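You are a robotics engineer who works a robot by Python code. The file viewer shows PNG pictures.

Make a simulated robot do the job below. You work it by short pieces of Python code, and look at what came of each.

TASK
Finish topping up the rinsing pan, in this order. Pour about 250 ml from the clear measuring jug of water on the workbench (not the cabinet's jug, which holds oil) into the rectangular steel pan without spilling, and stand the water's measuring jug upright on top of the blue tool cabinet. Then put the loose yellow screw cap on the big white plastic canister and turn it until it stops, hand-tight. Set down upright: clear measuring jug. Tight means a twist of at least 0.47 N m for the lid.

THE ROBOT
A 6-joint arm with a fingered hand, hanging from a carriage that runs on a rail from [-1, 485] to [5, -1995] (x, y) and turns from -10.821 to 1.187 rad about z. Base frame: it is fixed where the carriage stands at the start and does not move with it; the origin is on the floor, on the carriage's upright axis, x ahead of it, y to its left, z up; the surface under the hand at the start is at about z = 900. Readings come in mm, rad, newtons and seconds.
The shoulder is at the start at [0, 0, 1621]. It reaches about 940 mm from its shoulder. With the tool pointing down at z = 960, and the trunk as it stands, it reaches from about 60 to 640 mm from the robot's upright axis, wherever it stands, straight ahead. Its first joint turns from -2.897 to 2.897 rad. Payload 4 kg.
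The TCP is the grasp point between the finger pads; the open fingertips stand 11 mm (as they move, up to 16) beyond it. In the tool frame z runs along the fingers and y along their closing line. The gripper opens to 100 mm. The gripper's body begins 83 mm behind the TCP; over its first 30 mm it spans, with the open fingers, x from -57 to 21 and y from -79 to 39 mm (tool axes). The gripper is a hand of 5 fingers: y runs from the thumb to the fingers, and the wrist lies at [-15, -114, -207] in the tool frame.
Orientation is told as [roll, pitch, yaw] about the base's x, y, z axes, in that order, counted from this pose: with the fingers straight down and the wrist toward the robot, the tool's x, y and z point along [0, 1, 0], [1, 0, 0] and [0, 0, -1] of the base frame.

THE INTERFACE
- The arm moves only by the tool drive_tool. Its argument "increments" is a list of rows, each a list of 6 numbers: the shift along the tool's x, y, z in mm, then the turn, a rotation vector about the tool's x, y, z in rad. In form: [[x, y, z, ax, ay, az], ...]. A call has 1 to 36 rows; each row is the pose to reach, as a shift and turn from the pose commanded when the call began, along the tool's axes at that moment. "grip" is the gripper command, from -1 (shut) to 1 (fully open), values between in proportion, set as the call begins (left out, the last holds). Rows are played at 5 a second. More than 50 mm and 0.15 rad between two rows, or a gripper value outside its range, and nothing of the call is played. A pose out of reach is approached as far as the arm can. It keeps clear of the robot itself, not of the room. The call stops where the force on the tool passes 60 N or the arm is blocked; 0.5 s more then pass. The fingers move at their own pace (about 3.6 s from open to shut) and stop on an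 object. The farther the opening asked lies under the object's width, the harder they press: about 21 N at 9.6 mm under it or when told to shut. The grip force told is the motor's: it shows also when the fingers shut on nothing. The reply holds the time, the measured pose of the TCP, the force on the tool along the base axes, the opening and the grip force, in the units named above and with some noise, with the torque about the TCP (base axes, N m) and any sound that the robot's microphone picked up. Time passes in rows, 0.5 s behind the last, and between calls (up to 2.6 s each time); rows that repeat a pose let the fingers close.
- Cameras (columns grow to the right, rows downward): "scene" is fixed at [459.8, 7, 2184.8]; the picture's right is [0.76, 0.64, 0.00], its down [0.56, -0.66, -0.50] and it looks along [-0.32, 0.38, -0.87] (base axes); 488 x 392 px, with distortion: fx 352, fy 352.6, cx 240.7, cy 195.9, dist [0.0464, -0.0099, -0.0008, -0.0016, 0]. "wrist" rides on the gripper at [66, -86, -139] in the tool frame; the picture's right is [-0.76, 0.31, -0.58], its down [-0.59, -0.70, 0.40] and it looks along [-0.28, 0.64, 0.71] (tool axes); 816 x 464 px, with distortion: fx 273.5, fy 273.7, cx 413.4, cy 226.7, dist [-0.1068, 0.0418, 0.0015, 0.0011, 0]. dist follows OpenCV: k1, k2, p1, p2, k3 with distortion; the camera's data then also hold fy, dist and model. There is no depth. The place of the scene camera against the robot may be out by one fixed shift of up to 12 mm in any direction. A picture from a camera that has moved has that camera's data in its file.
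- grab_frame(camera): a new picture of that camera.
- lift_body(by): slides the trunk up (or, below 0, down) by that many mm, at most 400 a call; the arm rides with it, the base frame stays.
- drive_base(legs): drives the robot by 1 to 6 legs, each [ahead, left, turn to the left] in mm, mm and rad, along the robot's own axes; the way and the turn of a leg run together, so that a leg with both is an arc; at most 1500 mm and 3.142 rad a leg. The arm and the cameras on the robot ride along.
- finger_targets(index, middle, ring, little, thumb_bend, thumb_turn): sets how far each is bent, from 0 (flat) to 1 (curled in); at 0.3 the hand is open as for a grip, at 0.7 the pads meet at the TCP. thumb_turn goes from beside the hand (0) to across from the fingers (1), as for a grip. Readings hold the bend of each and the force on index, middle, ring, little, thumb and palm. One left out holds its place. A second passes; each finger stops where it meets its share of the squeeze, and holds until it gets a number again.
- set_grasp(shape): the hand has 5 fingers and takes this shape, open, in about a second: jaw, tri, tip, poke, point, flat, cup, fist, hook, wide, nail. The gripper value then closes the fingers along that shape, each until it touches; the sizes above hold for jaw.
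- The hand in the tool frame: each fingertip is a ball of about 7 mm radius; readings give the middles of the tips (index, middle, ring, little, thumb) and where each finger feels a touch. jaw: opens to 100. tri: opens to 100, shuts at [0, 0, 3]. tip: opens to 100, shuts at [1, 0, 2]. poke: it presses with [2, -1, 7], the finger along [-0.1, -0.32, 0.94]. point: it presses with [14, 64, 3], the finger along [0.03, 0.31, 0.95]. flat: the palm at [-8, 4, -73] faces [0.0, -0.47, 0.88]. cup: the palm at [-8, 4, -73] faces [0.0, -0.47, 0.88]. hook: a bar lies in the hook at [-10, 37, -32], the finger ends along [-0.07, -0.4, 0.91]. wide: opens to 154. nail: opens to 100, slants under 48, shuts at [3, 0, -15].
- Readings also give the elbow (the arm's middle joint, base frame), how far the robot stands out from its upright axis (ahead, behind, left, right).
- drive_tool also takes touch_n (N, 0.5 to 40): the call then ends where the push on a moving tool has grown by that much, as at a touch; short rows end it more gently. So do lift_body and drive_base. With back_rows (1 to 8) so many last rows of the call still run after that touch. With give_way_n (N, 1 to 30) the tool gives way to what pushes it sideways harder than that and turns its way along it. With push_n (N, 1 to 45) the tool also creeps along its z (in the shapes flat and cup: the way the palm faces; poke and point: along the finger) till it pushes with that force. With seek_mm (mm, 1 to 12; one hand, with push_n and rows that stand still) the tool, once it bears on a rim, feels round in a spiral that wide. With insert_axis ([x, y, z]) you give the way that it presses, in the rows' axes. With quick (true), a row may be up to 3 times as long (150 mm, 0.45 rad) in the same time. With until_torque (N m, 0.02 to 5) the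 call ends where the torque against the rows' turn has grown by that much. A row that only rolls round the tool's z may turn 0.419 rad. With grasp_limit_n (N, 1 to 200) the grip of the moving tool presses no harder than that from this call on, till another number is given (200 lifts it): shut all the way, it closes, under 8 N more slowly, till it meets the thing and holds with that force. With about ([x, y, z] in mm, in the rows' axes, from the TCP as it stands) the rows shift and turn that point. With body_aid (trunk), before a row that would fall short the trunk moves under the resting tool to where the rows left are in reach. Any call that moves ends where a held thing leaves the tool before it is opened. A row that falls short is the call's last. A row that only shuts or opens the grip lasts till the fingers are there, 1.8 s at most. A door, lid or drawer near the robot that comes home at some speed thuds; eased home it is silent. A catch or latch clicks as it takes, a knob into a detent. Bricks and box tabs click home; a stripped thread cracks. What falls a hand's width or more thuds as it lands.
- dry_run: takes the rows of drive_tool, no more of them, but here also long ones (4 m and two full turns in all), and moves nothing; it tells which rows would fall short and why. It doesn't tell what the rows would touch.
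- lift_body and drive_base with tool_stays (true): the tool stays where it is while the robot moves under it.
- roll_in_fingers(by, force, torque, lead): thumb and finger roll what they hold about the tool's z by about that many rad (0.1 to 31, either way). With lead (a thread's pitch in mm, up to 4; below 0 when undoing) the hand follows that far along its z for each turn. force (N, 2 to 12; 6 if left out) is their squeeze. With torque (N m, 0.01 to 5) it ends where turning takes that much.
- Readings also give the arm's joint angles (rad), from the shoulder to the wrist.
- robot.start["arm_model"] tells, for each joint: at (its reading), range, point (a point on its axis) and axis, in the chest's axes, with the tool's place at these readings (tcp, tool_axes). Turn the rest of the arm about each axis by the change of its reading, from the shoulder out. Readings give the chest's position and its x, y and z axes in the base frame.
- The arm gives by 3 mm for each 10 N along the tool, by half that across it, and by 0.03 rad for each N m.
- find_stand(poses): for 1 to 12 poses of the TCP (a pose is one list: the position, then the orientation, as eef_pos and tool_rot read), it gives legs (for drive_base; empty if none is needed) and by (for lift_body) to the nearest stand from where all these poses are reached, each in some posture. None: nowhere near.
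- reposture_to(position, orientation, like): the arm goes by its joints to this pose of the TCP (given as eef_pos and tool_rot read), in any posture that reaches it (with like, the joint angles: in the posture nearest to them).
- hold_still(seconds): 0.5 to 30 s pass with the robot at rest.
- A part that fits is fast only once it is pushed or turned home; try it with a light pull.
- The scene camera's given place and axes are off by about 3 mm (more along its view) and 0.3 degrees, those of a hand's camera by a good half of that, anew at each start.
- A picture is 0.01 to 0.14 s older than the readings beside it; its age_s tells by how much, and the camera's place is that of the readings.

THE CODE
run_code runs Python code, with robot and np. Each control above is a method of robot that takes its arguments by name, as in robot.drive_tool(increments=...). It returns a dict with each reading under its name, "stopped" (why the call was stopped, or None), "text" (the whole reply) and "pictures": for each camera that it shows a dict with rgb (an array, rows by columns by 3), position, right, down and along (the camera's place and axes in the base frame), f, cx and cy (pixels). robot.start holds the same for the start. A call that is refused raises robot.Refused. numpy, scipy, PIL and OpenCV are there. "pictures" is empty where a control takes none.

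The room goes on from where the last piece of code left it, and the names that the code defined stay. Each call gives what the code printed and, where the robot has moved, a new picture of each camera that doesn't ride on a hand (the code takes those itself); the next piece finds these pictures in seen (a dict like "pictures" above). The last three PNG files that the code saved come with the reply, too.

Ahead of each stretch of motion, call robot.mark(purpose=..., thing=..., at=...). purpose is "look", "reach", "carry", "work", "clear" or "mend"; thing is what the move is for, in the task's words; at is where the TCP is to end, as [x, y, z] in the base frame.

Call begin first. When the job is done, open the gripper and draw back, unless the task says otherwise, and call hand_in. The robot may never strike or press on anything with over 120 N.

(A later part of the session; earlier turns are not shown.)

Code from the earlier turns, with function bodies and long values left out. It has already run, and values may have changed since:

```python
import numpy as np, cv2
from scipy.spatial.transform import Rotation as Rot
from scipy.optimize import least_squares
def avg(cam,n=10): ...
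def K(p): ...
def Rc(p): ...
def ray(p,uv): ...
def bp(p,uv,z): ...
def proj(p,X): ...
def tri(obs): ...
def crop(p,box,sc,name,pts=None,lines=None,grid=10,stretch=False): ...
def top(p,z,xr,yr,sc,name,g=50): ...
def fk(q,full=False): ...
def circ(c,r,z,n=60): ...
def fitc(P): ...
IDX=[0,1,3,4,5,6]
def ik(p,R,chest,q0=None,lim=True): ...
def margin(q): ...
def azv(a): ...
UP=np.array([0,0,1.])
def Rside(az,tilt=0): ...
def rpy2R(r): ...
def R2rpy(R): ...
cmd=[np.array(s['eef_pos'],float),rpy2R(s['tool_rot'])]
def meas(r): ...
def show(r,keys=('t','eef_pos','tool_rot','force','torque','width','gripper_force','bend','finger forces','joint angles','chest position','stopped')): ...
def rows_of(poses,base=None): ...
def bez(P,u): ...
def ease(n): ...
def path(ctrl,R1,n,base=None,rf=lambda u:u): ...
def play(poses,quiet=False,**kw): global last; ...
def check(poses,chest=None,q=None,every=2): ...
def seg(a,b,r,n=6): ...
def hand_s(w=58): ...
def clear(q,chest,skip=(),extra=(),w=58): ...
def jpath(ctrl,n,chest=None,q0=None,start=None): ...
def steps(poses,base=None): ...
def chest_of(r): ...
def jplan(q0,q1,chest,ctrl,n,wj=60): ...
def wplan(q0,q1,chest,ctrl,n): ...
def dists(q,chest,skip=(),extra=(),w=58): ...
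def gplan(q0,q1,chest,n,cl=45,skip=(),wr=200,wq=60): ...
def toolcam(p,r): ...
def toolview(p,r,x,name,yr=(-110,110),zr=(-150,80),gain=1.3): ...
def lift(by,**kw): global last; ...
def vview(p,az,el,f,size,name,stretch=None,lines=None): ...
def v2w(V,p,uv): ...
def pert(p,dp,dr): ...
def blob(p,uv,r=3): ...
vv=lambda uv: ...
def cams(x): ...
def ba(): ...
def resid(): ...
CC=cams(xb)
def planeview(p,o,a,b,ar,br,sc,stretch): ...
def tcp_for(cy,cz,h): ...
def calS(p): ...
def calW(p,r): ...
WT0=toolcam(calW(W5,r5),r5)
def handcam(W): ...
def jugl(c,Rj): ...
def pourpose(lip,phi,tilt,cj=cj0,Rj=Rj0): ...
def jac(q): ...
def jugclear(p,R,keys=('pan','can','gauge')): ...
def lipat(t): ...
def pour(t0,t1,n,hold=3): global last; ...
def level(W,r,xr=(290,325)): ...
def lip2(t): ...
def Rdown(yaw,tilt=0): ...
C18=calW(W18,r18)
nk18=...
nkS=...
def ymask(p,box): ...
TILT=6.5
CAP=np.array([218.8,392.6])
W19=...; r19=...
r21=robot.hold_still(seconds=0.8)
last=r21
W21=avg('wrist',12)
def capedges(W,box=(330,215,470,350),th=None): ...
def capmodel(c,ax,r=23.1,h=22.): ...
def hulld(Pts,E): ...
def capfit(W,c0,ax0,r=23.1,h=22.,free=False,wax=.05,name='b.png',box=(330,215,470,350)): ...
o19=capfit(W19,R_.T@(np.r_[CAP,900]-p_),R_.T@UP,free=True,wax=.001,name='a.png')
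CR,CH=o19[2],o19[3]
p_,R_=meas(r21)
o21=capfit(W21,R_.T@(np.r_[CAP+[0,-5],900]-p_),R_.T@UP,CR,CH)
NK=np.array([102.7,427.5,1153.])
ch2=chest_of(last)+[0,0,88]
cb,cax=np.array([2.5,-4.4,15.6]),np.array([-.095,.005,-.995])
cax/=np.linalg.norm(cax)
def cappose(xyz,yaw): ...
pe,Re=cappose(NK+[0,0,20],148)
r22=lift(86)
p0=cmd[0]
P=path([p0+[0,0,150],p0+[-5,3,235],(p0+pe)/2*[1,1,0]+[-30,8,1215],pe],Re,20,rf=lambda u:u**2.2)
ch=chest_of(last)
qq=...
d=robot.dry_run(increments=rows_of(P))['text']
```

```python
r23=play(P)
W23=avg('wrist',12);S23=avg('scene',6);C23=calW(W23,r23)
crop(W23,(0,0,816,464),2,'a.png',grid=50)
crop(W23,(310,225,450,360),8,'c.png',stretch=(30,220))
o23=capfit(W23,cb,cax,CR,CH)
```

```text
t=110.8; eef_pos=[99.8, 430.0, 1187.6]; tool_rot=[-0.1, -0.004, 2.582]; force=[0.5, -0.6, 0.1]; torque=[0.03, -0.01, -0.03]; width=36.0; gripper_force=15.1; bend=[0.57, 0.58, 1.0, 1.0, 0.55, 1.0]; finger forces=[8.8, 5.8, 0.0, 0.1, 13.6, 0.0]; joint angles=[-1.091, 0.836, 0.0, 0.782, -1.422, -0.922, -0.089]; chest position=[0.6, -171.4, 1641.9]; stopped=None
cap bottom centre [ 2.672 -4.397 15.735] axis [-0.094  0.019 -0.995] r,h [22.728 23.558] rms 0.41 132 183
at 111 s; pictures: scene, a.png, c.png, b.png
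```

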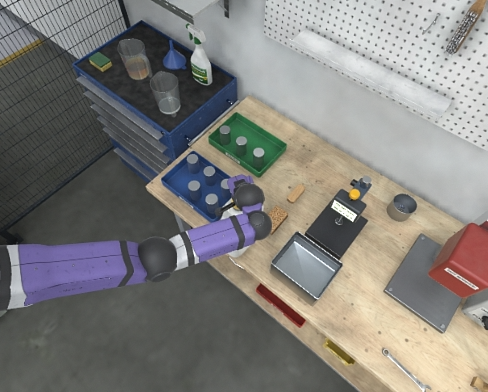

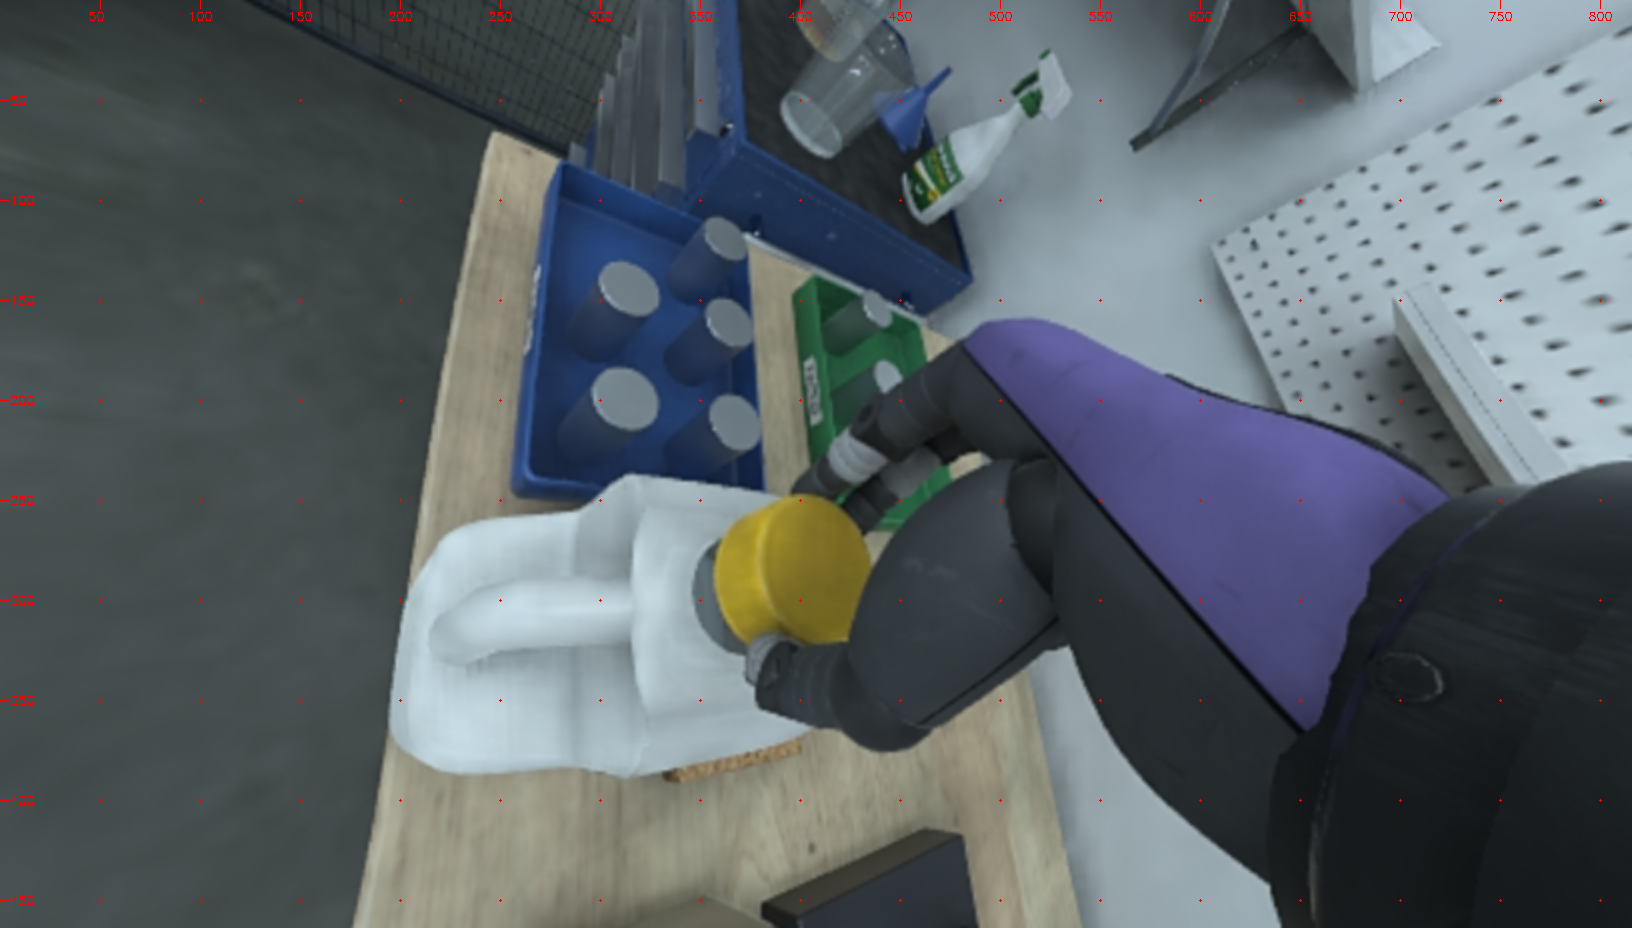

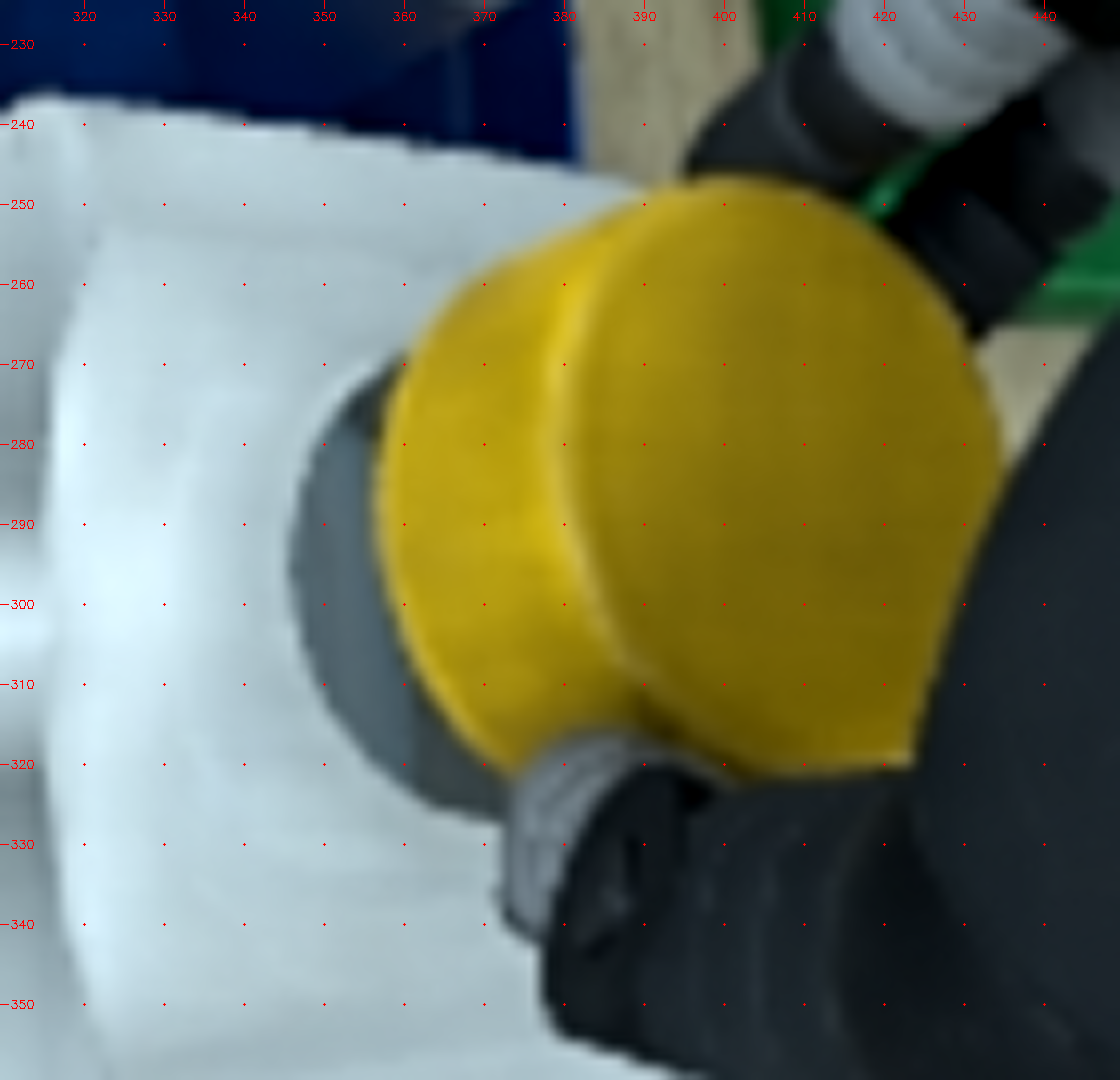

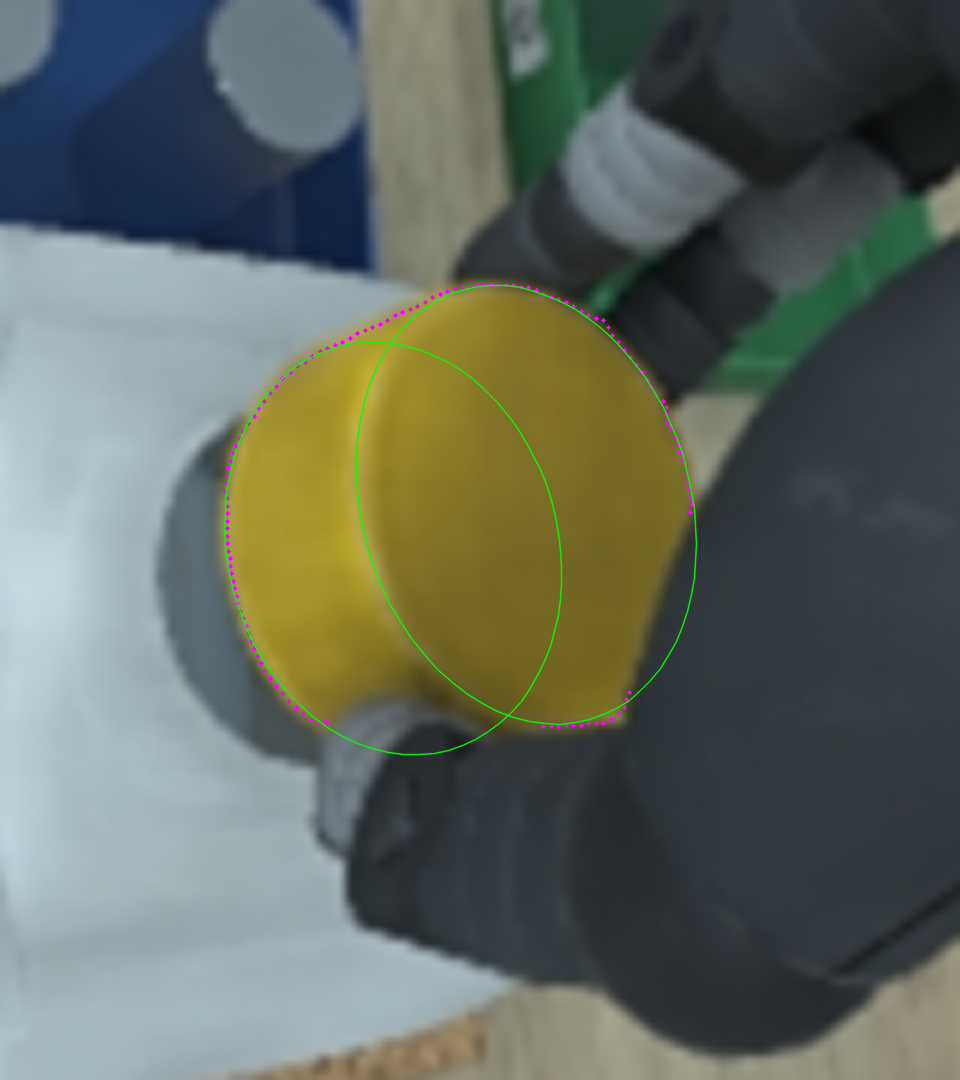

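```python
nk23=[(359.5,268.5),(354,272.7),(349.5,279),(346.8,287),(345.7,295),(346.6,303),(349.5,311),(354.5,318.5),(360,323.3),(366,326.3),(371,327.5)]
def fitfix(P,r,c0): return least_squares(lambda c:np.linalg.norm(P[:,:2]-c,axis=1)-r,c0).x
for z in (1145,1150,1153,1156,1160,1165):
    c,rr,_=fitc(bp(C18,nk18,z));print(z,c,round(rr,2),fitfix(bp(C23,nk23,z),rr,c),fitc(bp(C23,nk23,z))[:2],fitc(bp(CC['S'],nkS,z))[0])
p_,R_=meas(r23);print('cap',p_+R_@o23[0],R_@o23[1])
```

```text
1145 [100.458 434.236] 22.76 [103.892 433.037] (array([103.869, 433.155]), np.float64(22.859012248317065)) [ 99.79  430.811]
1150 [101.899 429.964] 22.04 [104.706 429.63 ] (array([104.667, 429.832]), np.float64(22.2053801159457)) [101.555 428.761]
1153 [102.764 427.401] 21.61 [105.194 427.586] (array([105.146, 427.839]), np.float64(21.813200836530516)) [102.615 427.531]
1156 [103.628 424.837] 21.18 [105.682 425.541] (array([105.625, 425.845]), np.float64(21.421021557111146)) [103.674 426.3  ]
1160 [104.781 421.42 ] 20.6 [106.334 422.816] (array([106.264, 423.187]), np.float64(20.898115851223338)) [105.087 424.66 ]
1165 [106.222 417.147] 19.88 [107.147 419.408] (array([107.062, 419.864]), np.float64(20.244483718851367)) [106.853 422.61 ]
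cap [ 102.895  426.778 1171.66 ] [-0.016  0.003  1.   ]
at 111 s; pictures: none, as the robot has not moved
```

```python
cb=o23[0].copy();cax=np.array([-.097,.010,-.995]);cax/=np.linalg.norm(cax)
cmd[:]=meas(r23)
NK=np.array([105.1,426.3,1155.])
P=[cappose(np.r_[NK[:2],z],148) for z in (1168,1164,1160.5,1158,1156,1154,1152,1150,1148,1146,1144,1142,1140,1138,1136,1134,1132)]
r24=play(P,touch_n=3);print(r24['text'])
W24=avg('wrist',10);C24=calW(W24,r24)
crop(W24,(300,215,460,370),7,'c.png',stretch=(30,220))
o24=capfit(W24,cb,cax,CR,CH,name=None)
p_,R_=meas(r24);print('cap',p_+R_@o24[0],R_@o24[1])
```

```text
t=113.2; eef_pos=[100.4, 429.0, 1167.9]; tool_rot=[-0.094, -0.005, 2.581]; force=[0.1, -1.3, 0.4]; torque=[-0.03, -0.04, 0.05]; width=37.1; gripper_force=16.8; bend=[0.57, 0.58, 1.0, 1.0, 0.55, 1.0]; finger forces=[10.4, 6.6, 0.0, 0.1, 15.8, 0.0]; joint angles=[-1.089, 0.827, 0.0, 0.723, -1.347, -0.909, -0.185]; chest position=[0.6, -171.5, 1641.9]; stopped=stopped in row 9: the force on the tool changed by as much as was asked; the commanded pose now lies on the row's line, as far along as the tool got
t: 113.2
eef_pos: [100.4, 429.0, 1167.9]
tool_rot: [-0.094, -0.005, 2.581]
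force: [0.1, -1.3, 0.4]
torque: [-0.03, -0.04, 0.05]
width: 37.1
gripper_force: 16.8
shape: tri
bend: [0.57, 0.58, 1.0, 1.0, 0.55, 1.0]
finger forces: [10.4, 6.6, 0.0, 0.1, 15.8, 0.0]
fingertips: [[7.7, 23.1, 4.0], [-8.8, 22.4, 3.6], [-23.0, -19.2, -55.7], [-31.8, -17.0, -63.4], [0.3, -31.5, 3.3]]
touch: [[7.3, 20.0, 3.8], [-7.1, 17.9, 3.4], -, -, [-1.2, -26.2, 3.3]]
joint angles: [-1.089, 0.827, 0.0, 0.723, -1.347, -0.909, -0.185]
elbow: [139.2, 90.8, 1417.4]
joints allow a turn about the tool's z of: [1.047, -0.175]
trunk travel left (down, up): [-595.0, 5.0]
robot x, y, heading: [0.7, -170.8, 0.002]
stands out: [307.0, 96.0, 658.0, 100.0]
chest position: [0.6, -171.5, 1641.9]
chest axes: [[1.0, -0.0019, 0.0], [0.0019, 1.0, 0.0], [0.0, 0.0, 1.0]]
stopped in row 9: the force on the tool changed by as much as was asked; the commanded pose now lies on the row's line, as far along as the tool got
cap bottom centre [ 2.282 -3.987 16.276] axis [-0.092  0.025 -0.995] r,h [22.729 23.557] rms 0.36 129 181
cap [ 103.311  426.293 1151.462] [-0.018  0.009  1.   ]
at 113 s; pictures: scene, c.png
```

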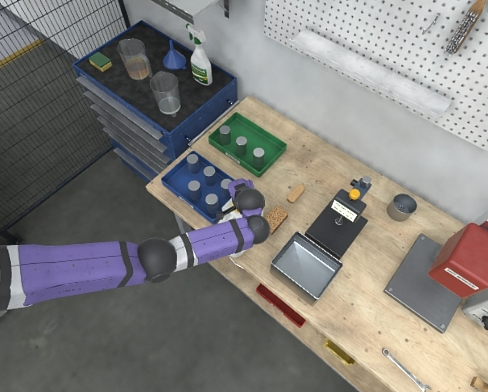

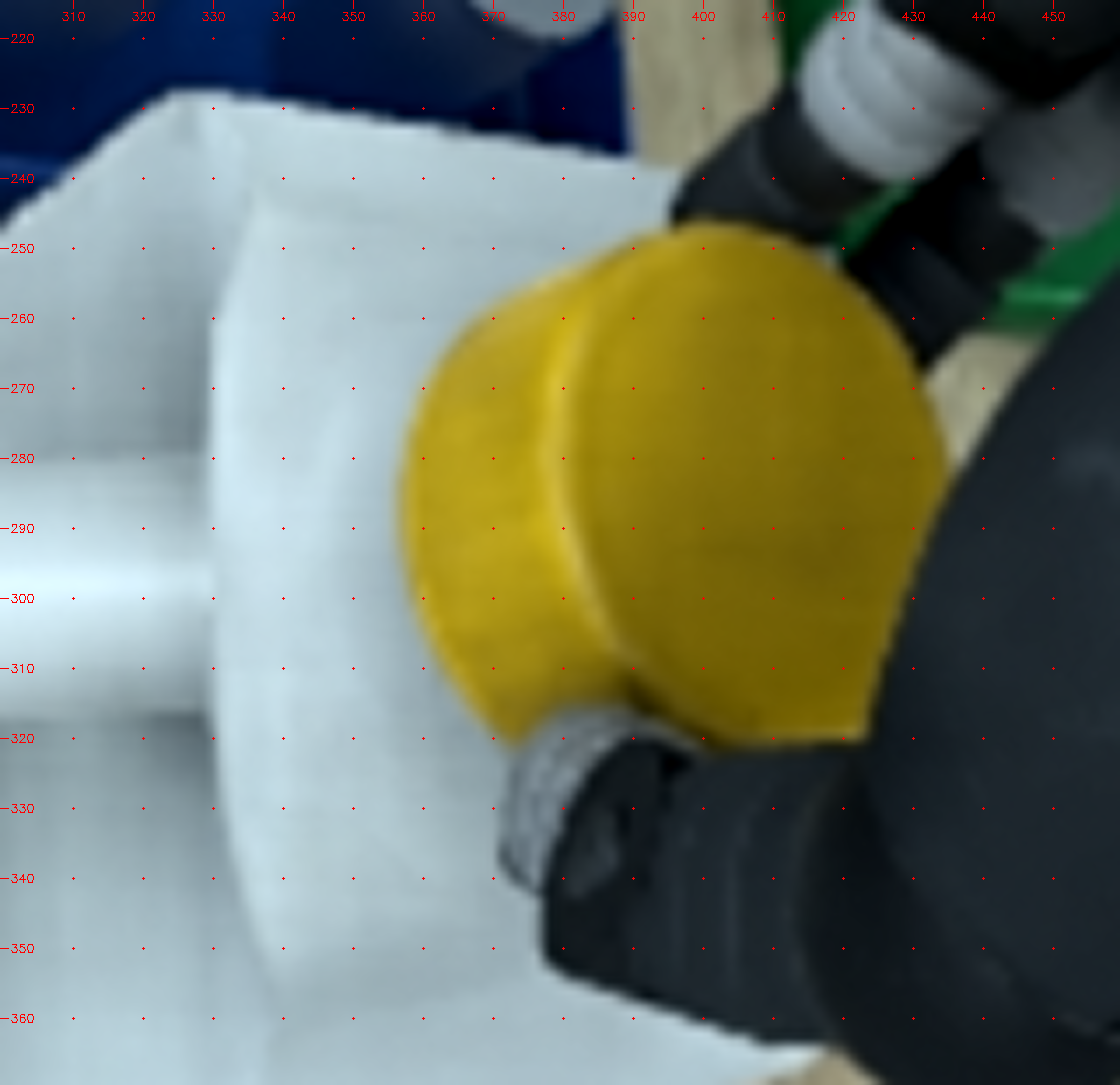

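```python
p0,Ra=cmd
P=[(p0+[0,-min(.5,.25*i),-1.5*i],Ra) for i in range(1,14)]
r25=play(P,touch_n=4.5);print(r25['text'])
W25=avg('wrist',10);C25=calW(W25,r25)
crop(W25,(300,215,460,370),7,'c.png',stretch=(80,220))
o25=capfit(W25,cb,cax,CR,CH,name=None)
p_,R_=meas(r25);print('cap',p_+R_@o25[0],R_@o25[1])
```

```text
t=114.3; eef_pos=[100.9, 429.4, 1167.8]; tool_rot=[-0.094, -0.005, 2.581]; force=[-0.3, -1.4, 1.7]; torque=[-0.03, -0.04, 0.01]; width=35.5; gripper_force=21.1; bend=[0.57, 0.58, 1.0, 1.0, 0.55, 1.0]; finger forces=[12.5, 8.8, 0.0, 0.0, 20.9, 0.0]; joint angles=[-1.087, 0.829, 0.0, 0.717, -1.344, -0.909, -0.188]; chest position=[0.6, -171.5, 1641.9]; stopped=stopped in row 3: the force on the tool changed by as much as was asked; the commanded pose now lies on the row's line, as far along as the tool got
t: 114.3
eef_pos: [100.9, 429.4, 1167.8]
tool_rot: [-0.094, -0.005, 2.581]
force: [-0.3, -1.4, 1.7]
torque: [-0.03, -0.04, 0.01]
width: 35.5
gripper_force: 21.1
shape: tri
bend: [0.57, 0.58, 1.0, 1.0, 0.55, 1.0]
finger forces: [12.5, 8.8, 0.0, 0.0, 20.9, 0.0]
fingertips: [[8.7, 23.0, 3.7], [-8.8, 22.4, 3.6], [-23.0, -19.2, -55.7], [-31.8, -17.0, -63.4], [0.3, -31.5, 3.3]]
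touch: [[7.3, 18.9, 4.3], [-7.5, 18.1, 3.3], -, -, [0.0, -27.1, 3.0]]
joint angles: [-1.087, 0.829, 0.0, 0.717, -1.344, -0.909, -0.188]
elbow: [142.3, 96.2, 1418.8]
joints allow a turn about the tool's z of: [1.047, -0.175]
trunk travel left (down, up): [-595.0, 5.0]
robot x, y, heading: [0.7, -170.8, 0.002]
stands out: [308.0, 96.0, 658.0, 100.0]
chest position: [0.6, -171.5, 1641.9]
chest axes: [[1.0, -0.0019, 0.0], [0.0019, 1.0, -0.0001], [0.0, 0.0001, 1.0]]
stopped in row 3: the force on the tool changed by as much as was asked; the commanded pose now lies on the row's line, as far along as the tool got
cap bottom centre [ 2.798 -3.601 16.416] axis [-0.091  0.017 -0.996] r,h [22.729 23.557] rms 0.33 131 182
cap [ 103.218  426.476 1151.176] [-0.012  0.003  1.   ]
at 114 s; pictures: scene, c.png
```

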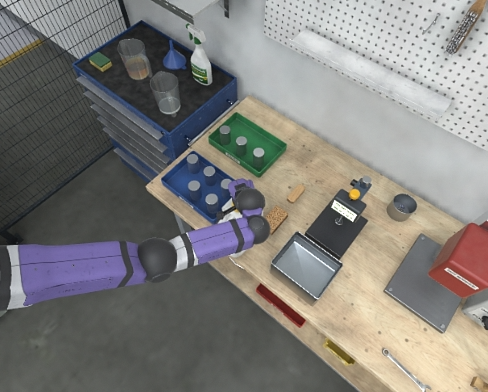

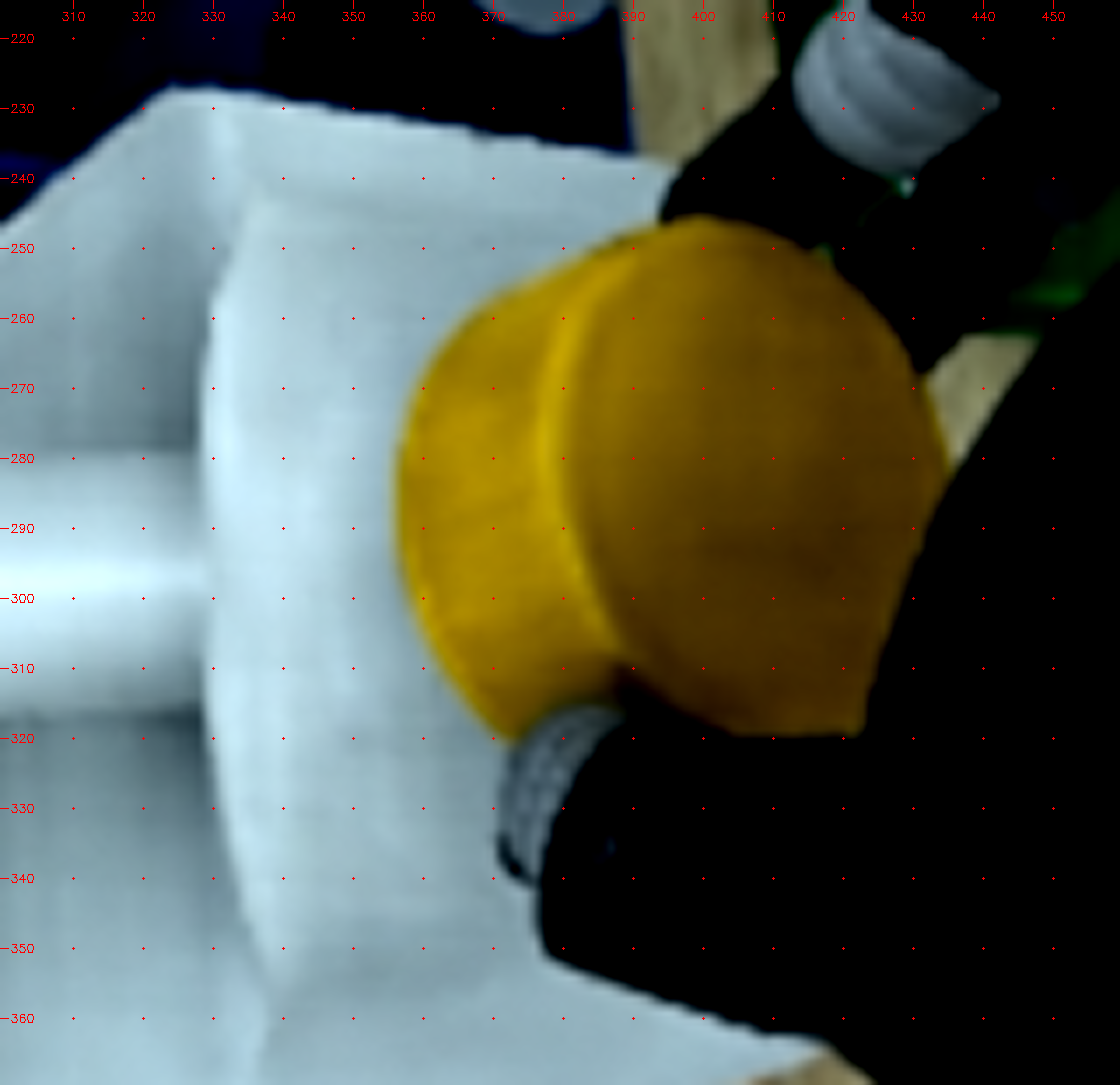

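```python
def turnposes(c,ang,n,base=None,dz=0,prof=None):
    p0,Ra=base or cmd;o=[]
    for u in (ease(n) if prof is None else prof):
        M=Rot.from_rotvec(UP*np.radians(ang)*u).as_matrix();o.append((c+M@(p0-c)+[0,0,dz*u],M@Ra))
    return o
def trap(n,k=3):
    v=np.minimum(1,np.minimum(np.arange(1,n+1),np.arange(n,0,-1))/k);return np.cumsum(v)/v.sum()
def capnow(name='c.png'):
    W=avg('wrist',6);o=capfit(W,cb,cax,CR,CH,name=None);p_,R_=meas(last);print('cap',p_+R_@o[0],R_@o[1])
    if name: crop(W,(150,100,600,464),3,name,grid=0)
    return W,o
robot.mark(purpose='work',thing='yellow screw cap on the big white plastic canister',at=[103,427,1165])
cmd[:]=meas(r25)
AXP=cmd[0]+cmd[1]@[.7,-3.8,3.4];print(AXP)
P=turnposes(AXP,-122,22,prof=trap(22))
d=robot.dry_run(increments=rows_of(P))['text'];print(d)
if d.startswith('every'):
    r26=play(P,push_n=6,insert_axis=[float(a) for a in cmd[1].T@-UP],until_torque=0.35);print(r26['text'])
    W26,o26=capnow()
```

```text
[ 103.903  427.069 1164.33 ]
every row is in reach
fingertips at the last pose, as now bent (base frame): [[125.0, 446.0, 1163.0], [132.0, 430.0, 1166.0], [98.0, 404.0, 1226.0], [104.0, 397.0, 1234.0], [79.0, 414.0, 1165.0]]
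t=119.2; eef_pos=[107.6, 428.4, 1166.8]; tool_rot=[-0.085, 0.003, 0.46]; force=[-0.1, -3.7, 5.6]; torque=[-0.06, 0.1, 0.06]; width=34.5; gripper_force=20.7; bend=[0.58, 0.59, 1.0, 1.0, 0.55, 1.0]; finger forces=[12.0, 9.1, 0.1, 0.0, 21.9, 0.0]; joint angles=[-1.707, 0.761, 0.0, 0.857, 1.422, -0.93, -0.22]; chest position=[0.6, -171.5, 1641.9]; stopped=None
t: 119.2
eef_pos: [107.6, 428.4, 1166.8]
tool_rot: [-0.085, 0.003, 0.46]
force: [-0.1, -3.7, 5.6]
torque: [-0.06, 0.1, 0.06]
width: 34.5
gripper_force: 20.7
shape: tri
bend: [0.58, 0.59, 1.0, 1.0, 0.55, 1.0]
finger forces: [12.0, 9.1, 0.1, 0.0, 21.9, 0.0]
fingertips: [[9.3, 22.1, 4.7], [-8.8, 22.4, 3.6], [-23.0, -19.2, -55.7], [-31.8, -17.0, -63.4], [-1.2, -31.9, 2.6]]
touch: [[6.8, 18.2, 4.2], [-7.0, 18.0, 3.1], -, -, [-0.9, -27.7, 3.4]]
joint angles: [-1.707, 0.761, 0.0, 0.857, 1.422, -0.93, -0.22]
elbow: [-36.3, 109.8, 1400.2]
joints allow a turn about the tool's z of: [0.175, -0.698]
trunk travel left (down, up): [-595.0, 5.0]
robot x, y, heading: [0.7, -170.8, 0.002]
stands out: [264.0, 119.0, 645.0, 94.0]
chest position: [0.6, -171.5, 1641.9]
chest axes: [[1.0, -0.0019, 0.0001], [0.0019, 1.0, -0.0001], [-0.0001, 0.0001, 1.0]]
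cap bottom centre [ 0.567 -2.773 18.158] axis [-0.056  0.014 -0.998] r,h [22.727 23.558] rms 0.49 110 178
cap [ 105.5    426.27  1148.668] [0.002 0.034 0.999]
at 119 s; pictures: scene, c.png
```

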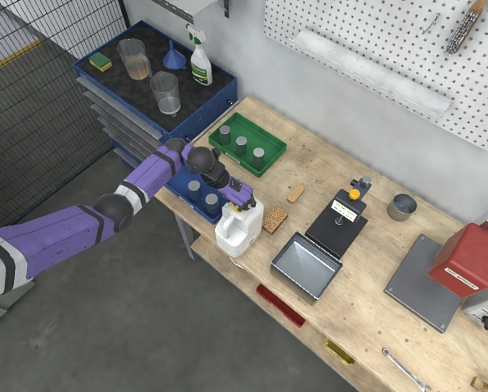

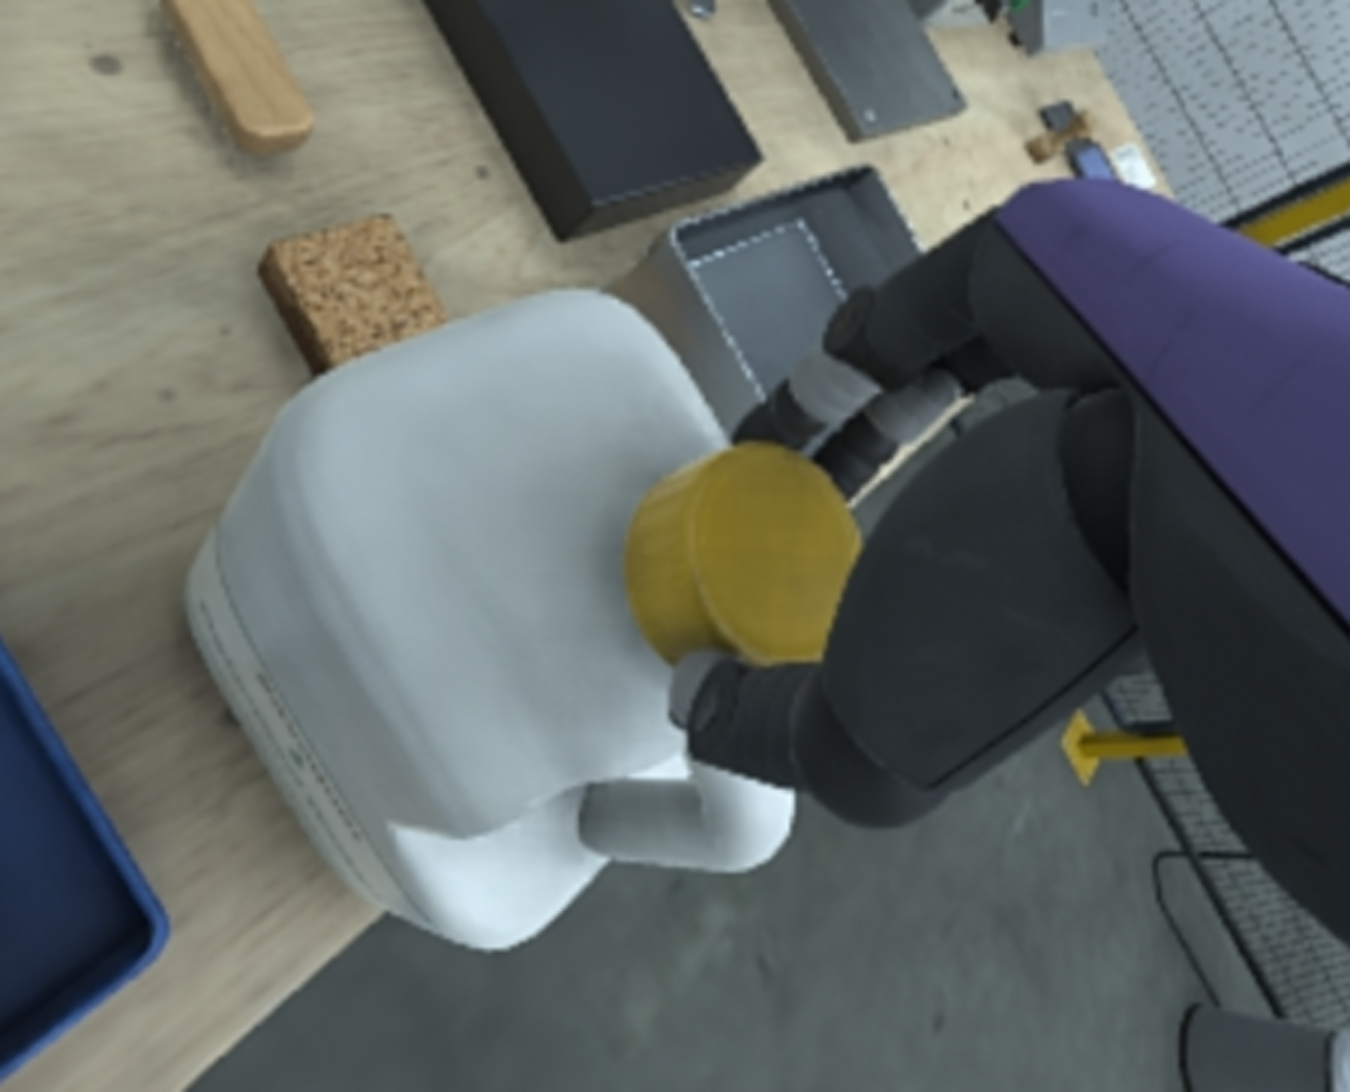

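```python
AXY=np.array([104.1,426.4]);GP=np.array([0,-4,3.4])
def gpose(yaw,z,tilt=4):
    R=Rdown(yaw,tilt);return np.r_[AXY,z]-R@GP,R
def rewind(z,yaw1=148,grip=0.22):
    cmd[:]=meas(last);y0=np.degrees(last['tool_rot'][2]);n=int(np.ceil(abs(yaw1-y0)/8.2))+2
    e0=cmd[0]-gpose(y0,z)[0];dR=Rot.from_matrix(cmd[1]@gpose(y0,z)[1].T).as_rotvec()
    P=[tuple(cmd)]*2+[(gpose(y0+(yaw1-y0)*u,z)[0]+e0*(1-u),Rot.from_rotvec(dR*(1-u)).as_matrix()@gpose(y0+(yaw1-y0)*u,z)[1]) for u in trap(n)]
    return play(P,grip=grip)
r27=rewind(1162.5);print(r27['fingertips'])
W27,o27=capnow()
```

```text
t=125.1; eef_pos=[101.0, 427.5, 1164.4]; tool_rot=[-0.076, 0.006, 2.58]; force=[-0.1, -0.2, -0.2]; torque=[-0.03, -0.02, -0.01]; width=61.7; gripper_force=0.0; bend=[0.45, 0.46, 0.94, 0.96, 0.45, 1.0]; finger forces=[0.0, 0.0, 0.0, 0.1, 0.0, 0.1]; joint angles=[-1.093, 0.838, 0.0, 0.686, -1.33, -0.918, -0.201]; chest position=[0.6, -171.5, 1641.9]; stopped=None
[[8.7, 37.2, 3.9], [-9.1, 37.2, 2.6], [-23.7, -15.9, -39.8], [-33.4, -15.5, -49.4], [-0.1, -39.7, 3.0]]
cap bottom centre [-0.28  -1.879 14.654] axis [-0.063 -0.041 -0.997] r,h [22.73  23.556] rms 0.39 126 177
cap [ 103.405  427.631 1149.821] [ 0.023 -0.029  0.999]
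at 125 s; pictures: scene, c.png
```

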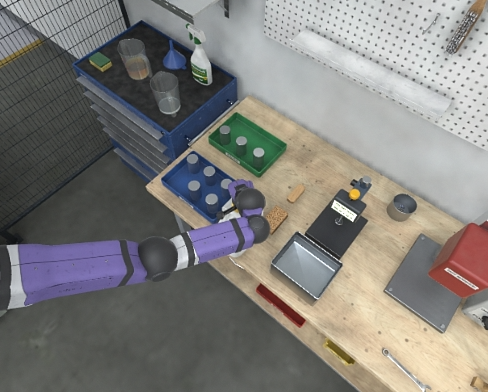

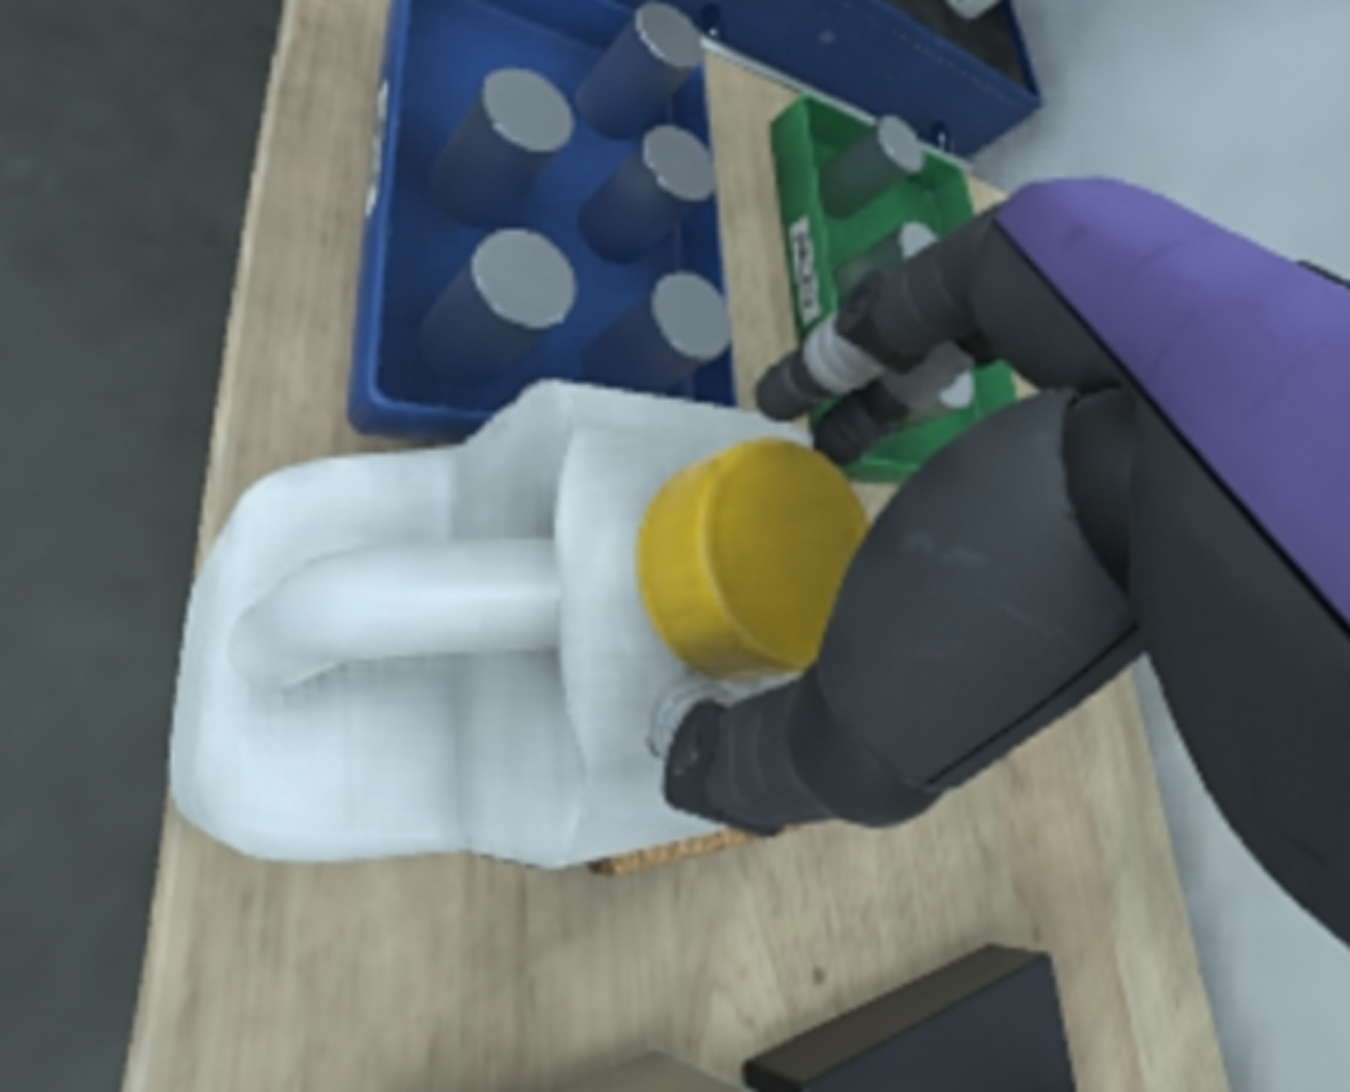

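```python
def regrip(n=10):
    cmd[:]=meas(last);r=play([tuple(cmd)]*n,grip=-1);print(r.get('touch'),r.get('mean force'));return r
def stroke(ang=-122,n=22,tq=0.45,push=5):
    cmd[:]=meas(last)
    P=turnposes(np.r_[AXY,cmd[0][2]],ang,n,prof=trap(n))
    r=play(P,push_n=push,insert_axis=[float(a) for a in cmd[1].T@-UP],until_torque=tq)
    print([l for l in r['text'].split('\n') if l.split(':')[0] not in('t','eef_pos','tool_rot','force','torque','width','gripper_force','shape','bend','finger forces','joint angles','elbow','trunk travel left (down, up)','robot x, y, heading','stands out','chest position','chest axes')]);return r
r=regrip()
if r['gripper_force']>8:
    r28=stroke()
    W28,o28=capnow()
```

```text
t=128.9; eef_pos=[100.6, 428.5, 1163.2]; tool_rot=[-0.073, 0.006, 2.577]; force=[-0.8, 0.7, 0.7]; torque=[-0.02, 0.02, -0.04]; width=33.5; gripper_force=21.3; bend=[0.58, 0.58, 1.0, 1.0, 0.55, 1.0]; finger forces=[11.3, 13.1, 0.0, 0.0, 20.4, 0.0]; joint angles=[-1.093, 0.838, 0.0, 0.686, -1.328, -0.916, -0.197]; chest position=[0.5, -171.3, 1641.9]; stopped=None
[[7.1, 18.2, 4.4], [-7.7, 17.7, 3.9], None, None, [1.2, -27.9, 3.4]] [-1.23, 0.81, 0.32]
t=133.7; eef_pos=[106.9, 429.3, 1162.0]; tool_rot=[-0.075, 0.002, 0.45]; force=[-0.4, 2.2, 3.1]; torque=[-0.05, 0.07, 0.08]; width=32.7; gripper_force=20.9; bend=[0.58, 0.58, 1.0, 1.0, 0.55, 1.0]; finger forces=[10.9, 12.1, 0.0, 0.0, 21.8, 0.1]; joint angles=[-1.707, 0.754, 0.0, 0.855, 1.403, -0.93, -0.187]; chest position=[1.5, -170.7, 1641.9]; stopped=None
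['fingertips: [[8.6, 21.3, 4.4], [-9.8, 22.2, 4.1], [-23.6, -19.2, -55.7], [-31.3, -17.1, -62.9], [0.7, -32.1, 3.3]]', 'touch: [[6.9, 18.0, 4.1], [-8.1, 18.7, 3.5], -, -, [0.1, -26.4, 2.8]]', "joints allow a turn about the tool's z of: [0.349, -0.698]"]
cap bottom centre [-0.565 -0.219 17.179] axis [-0.093 -0.035 -0.995] r,h [22.728 23.558] rms 0.65 95 187
cap [ 107.477  427.524 1144.912] [-0.021 -0.031  0.999]
at 134 s; pictures: scene, c.png
```

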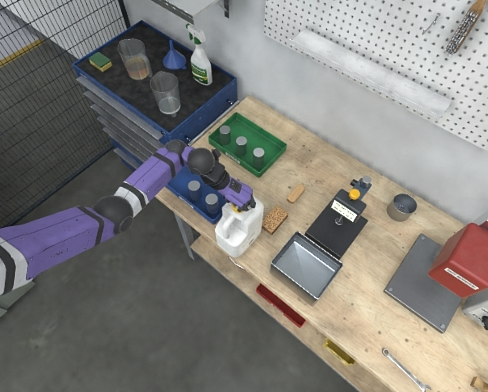

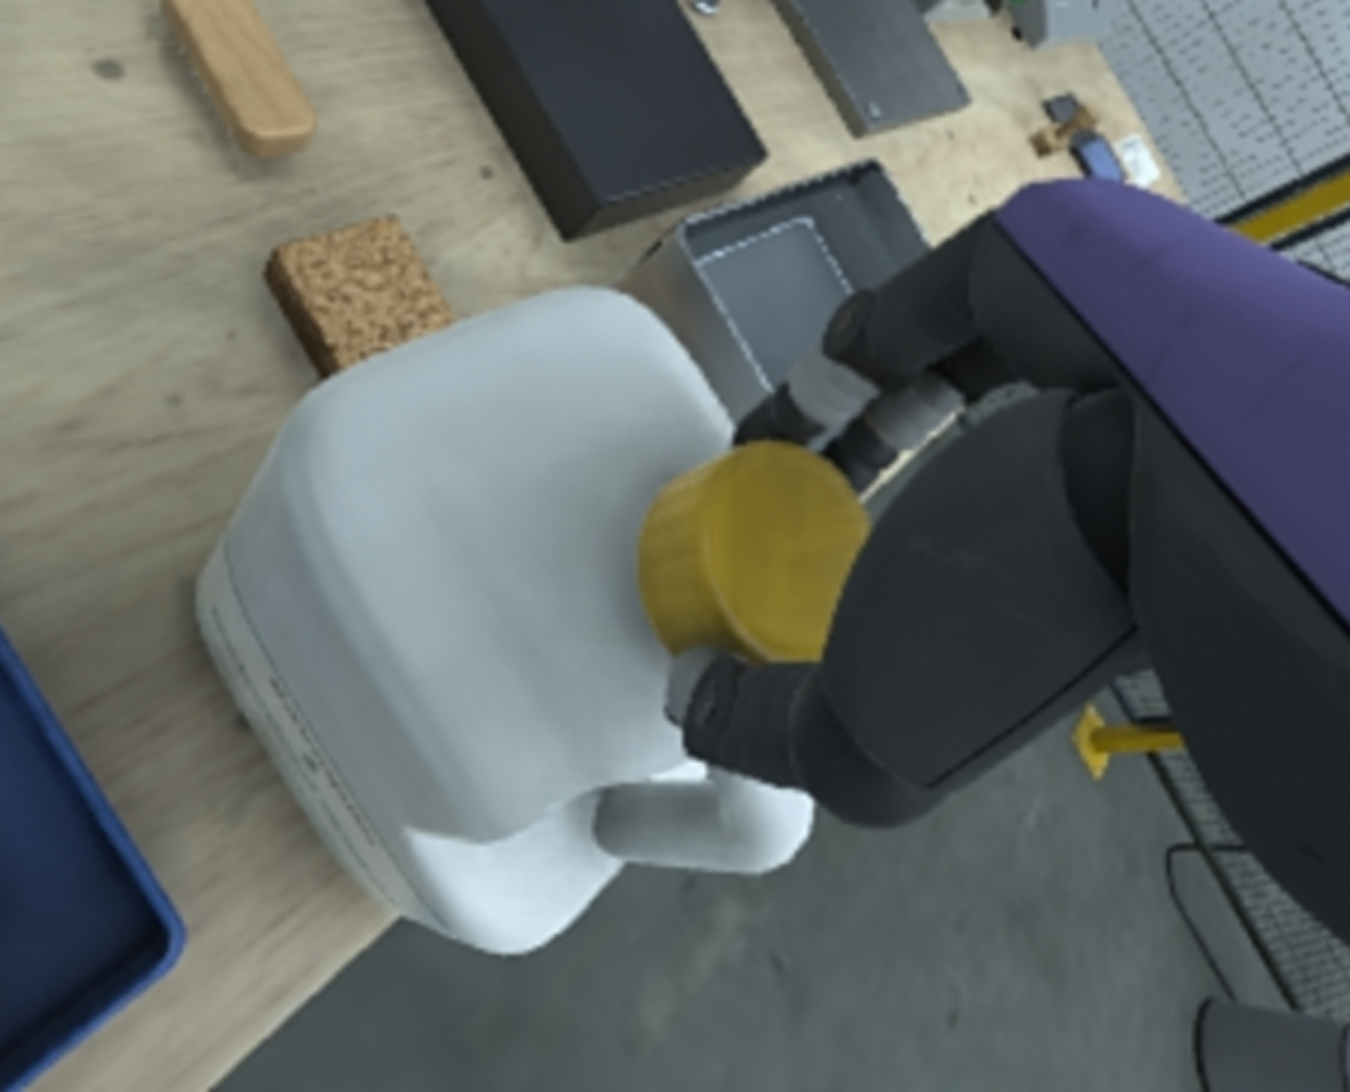

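```python
AXY=np.array([103.8,426.9])
r29=rewind(1161.5)
W29,o29=capnow('b.png')
r=regrip(9)
if r['gripper_force']>8:
    r30=stroke()
    W30,o30=capnow()
```

```text
t=139.6; eef_pos=[100.8, 425.6, 1164.0]; tool_rot=[-0.07, 0.0, 2.581]; force=[0.6, 0.2, -0.6]; torque=[-0.02, 0.03, 0.02]; width=60.6; gripper_force=0.2; bend=[0.46, 0.46, 0.94, 0.96, 0.45, 1.0]; finger forces=[0.0, 0.0, 0.1, 0.0, 0.1, 0.0]; joint angles=[-1.087, 0.841, 0.0, 0.677, -1.332, -0.911, -0.202]; chest position=[0.9, -170.7, 1642.0]; stopped=None
cap bottom centre [-0.574 -2.088 15.107] axis [-0.058 -0.013 -0.998] r,h [22.73  23.556] rms 0.37 127 182
cap [ 103.434  425.87  1148.97 ] [ 0.005 -0.017  1.   ]
t=142.6; eef_pos=[100.7, 425.5, 1164.1]; tool_rot=[-0.068, 0.0, 2.58]; force=[-0.7, -1.5, 1.1]; torque=[-0.01, -0.01, 0.01]; width=35.5; gripper_force=21.2; bend=[0.57, 0.57, 1.0, 1.0, 0.55, 1.0]; finger forces=[10.0, 10.4, 0.1, 0.0, 20.5, 0.1]; joint angles=[-1.089, 0.841, 0.0, 0.677, -1.333, -0.911, -0.201]; chest position=[0.9, -170.7, 1642.0]; stopped=None
[[8.8, 19.2, 3.3], [-8.5, 18.9, 4.4], None, None, [0.3, -26.6, 3.2]] [0.01, -0.25, 0.17]
t=147.0; eef_pos=[101.8, 431.2, 1162.5]; tool_rot=[-0.065, -0.002, 1.639]; force=[1.9, 1.5, 0.4]; torque=[-0.05, -0.03, 0.08]; width=33.5; gripper_force=20.8; bend=[0.57, 0.58, 1.0, 1.0, 0.55, 0.96]; finger forces=[11.5, 9.3, 0.0, 0.1, 18.0, 0.0]; joint angles=[-1.285, 0.408, 0.0, 1.449, -0.449, -1.19, 0.096]; chest position=[1.0, -170.5, 1641.9]; stopped=stopped in row 12: the torque grew by the amount asked; the commanded pose is now the measured one
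['fingertips: [[7.5, 22.7, 3.6], [-9.5, 22.2, 3.9], [-23.5, -19.2, -55.0], [-32.7, -16.7, -63.0], [7.0, -31.7, 2.7]]', 'touch: [[7.2, 18.8, 3.4], [-8.8, 18.4, 2.6], -, -, [4.7, -27.3, 2.8]]', "joints allow a turn about the tool's z of: [0.0, -1.047]", 'stopped in row 12: the torque grew by the amount asked; the commanded pose is now the measured one']
cap bottom centre [ 1.762 -4.133 13.261] axis [-0.058  0.028 -0.998] r,h [22.73  23.557] rms 0.3 99 171
cap [ 101.185  427.043 1149.144] [-0.008  0.025  1.   ]
at 147 s; pictures: scene, b.png, c.png
```

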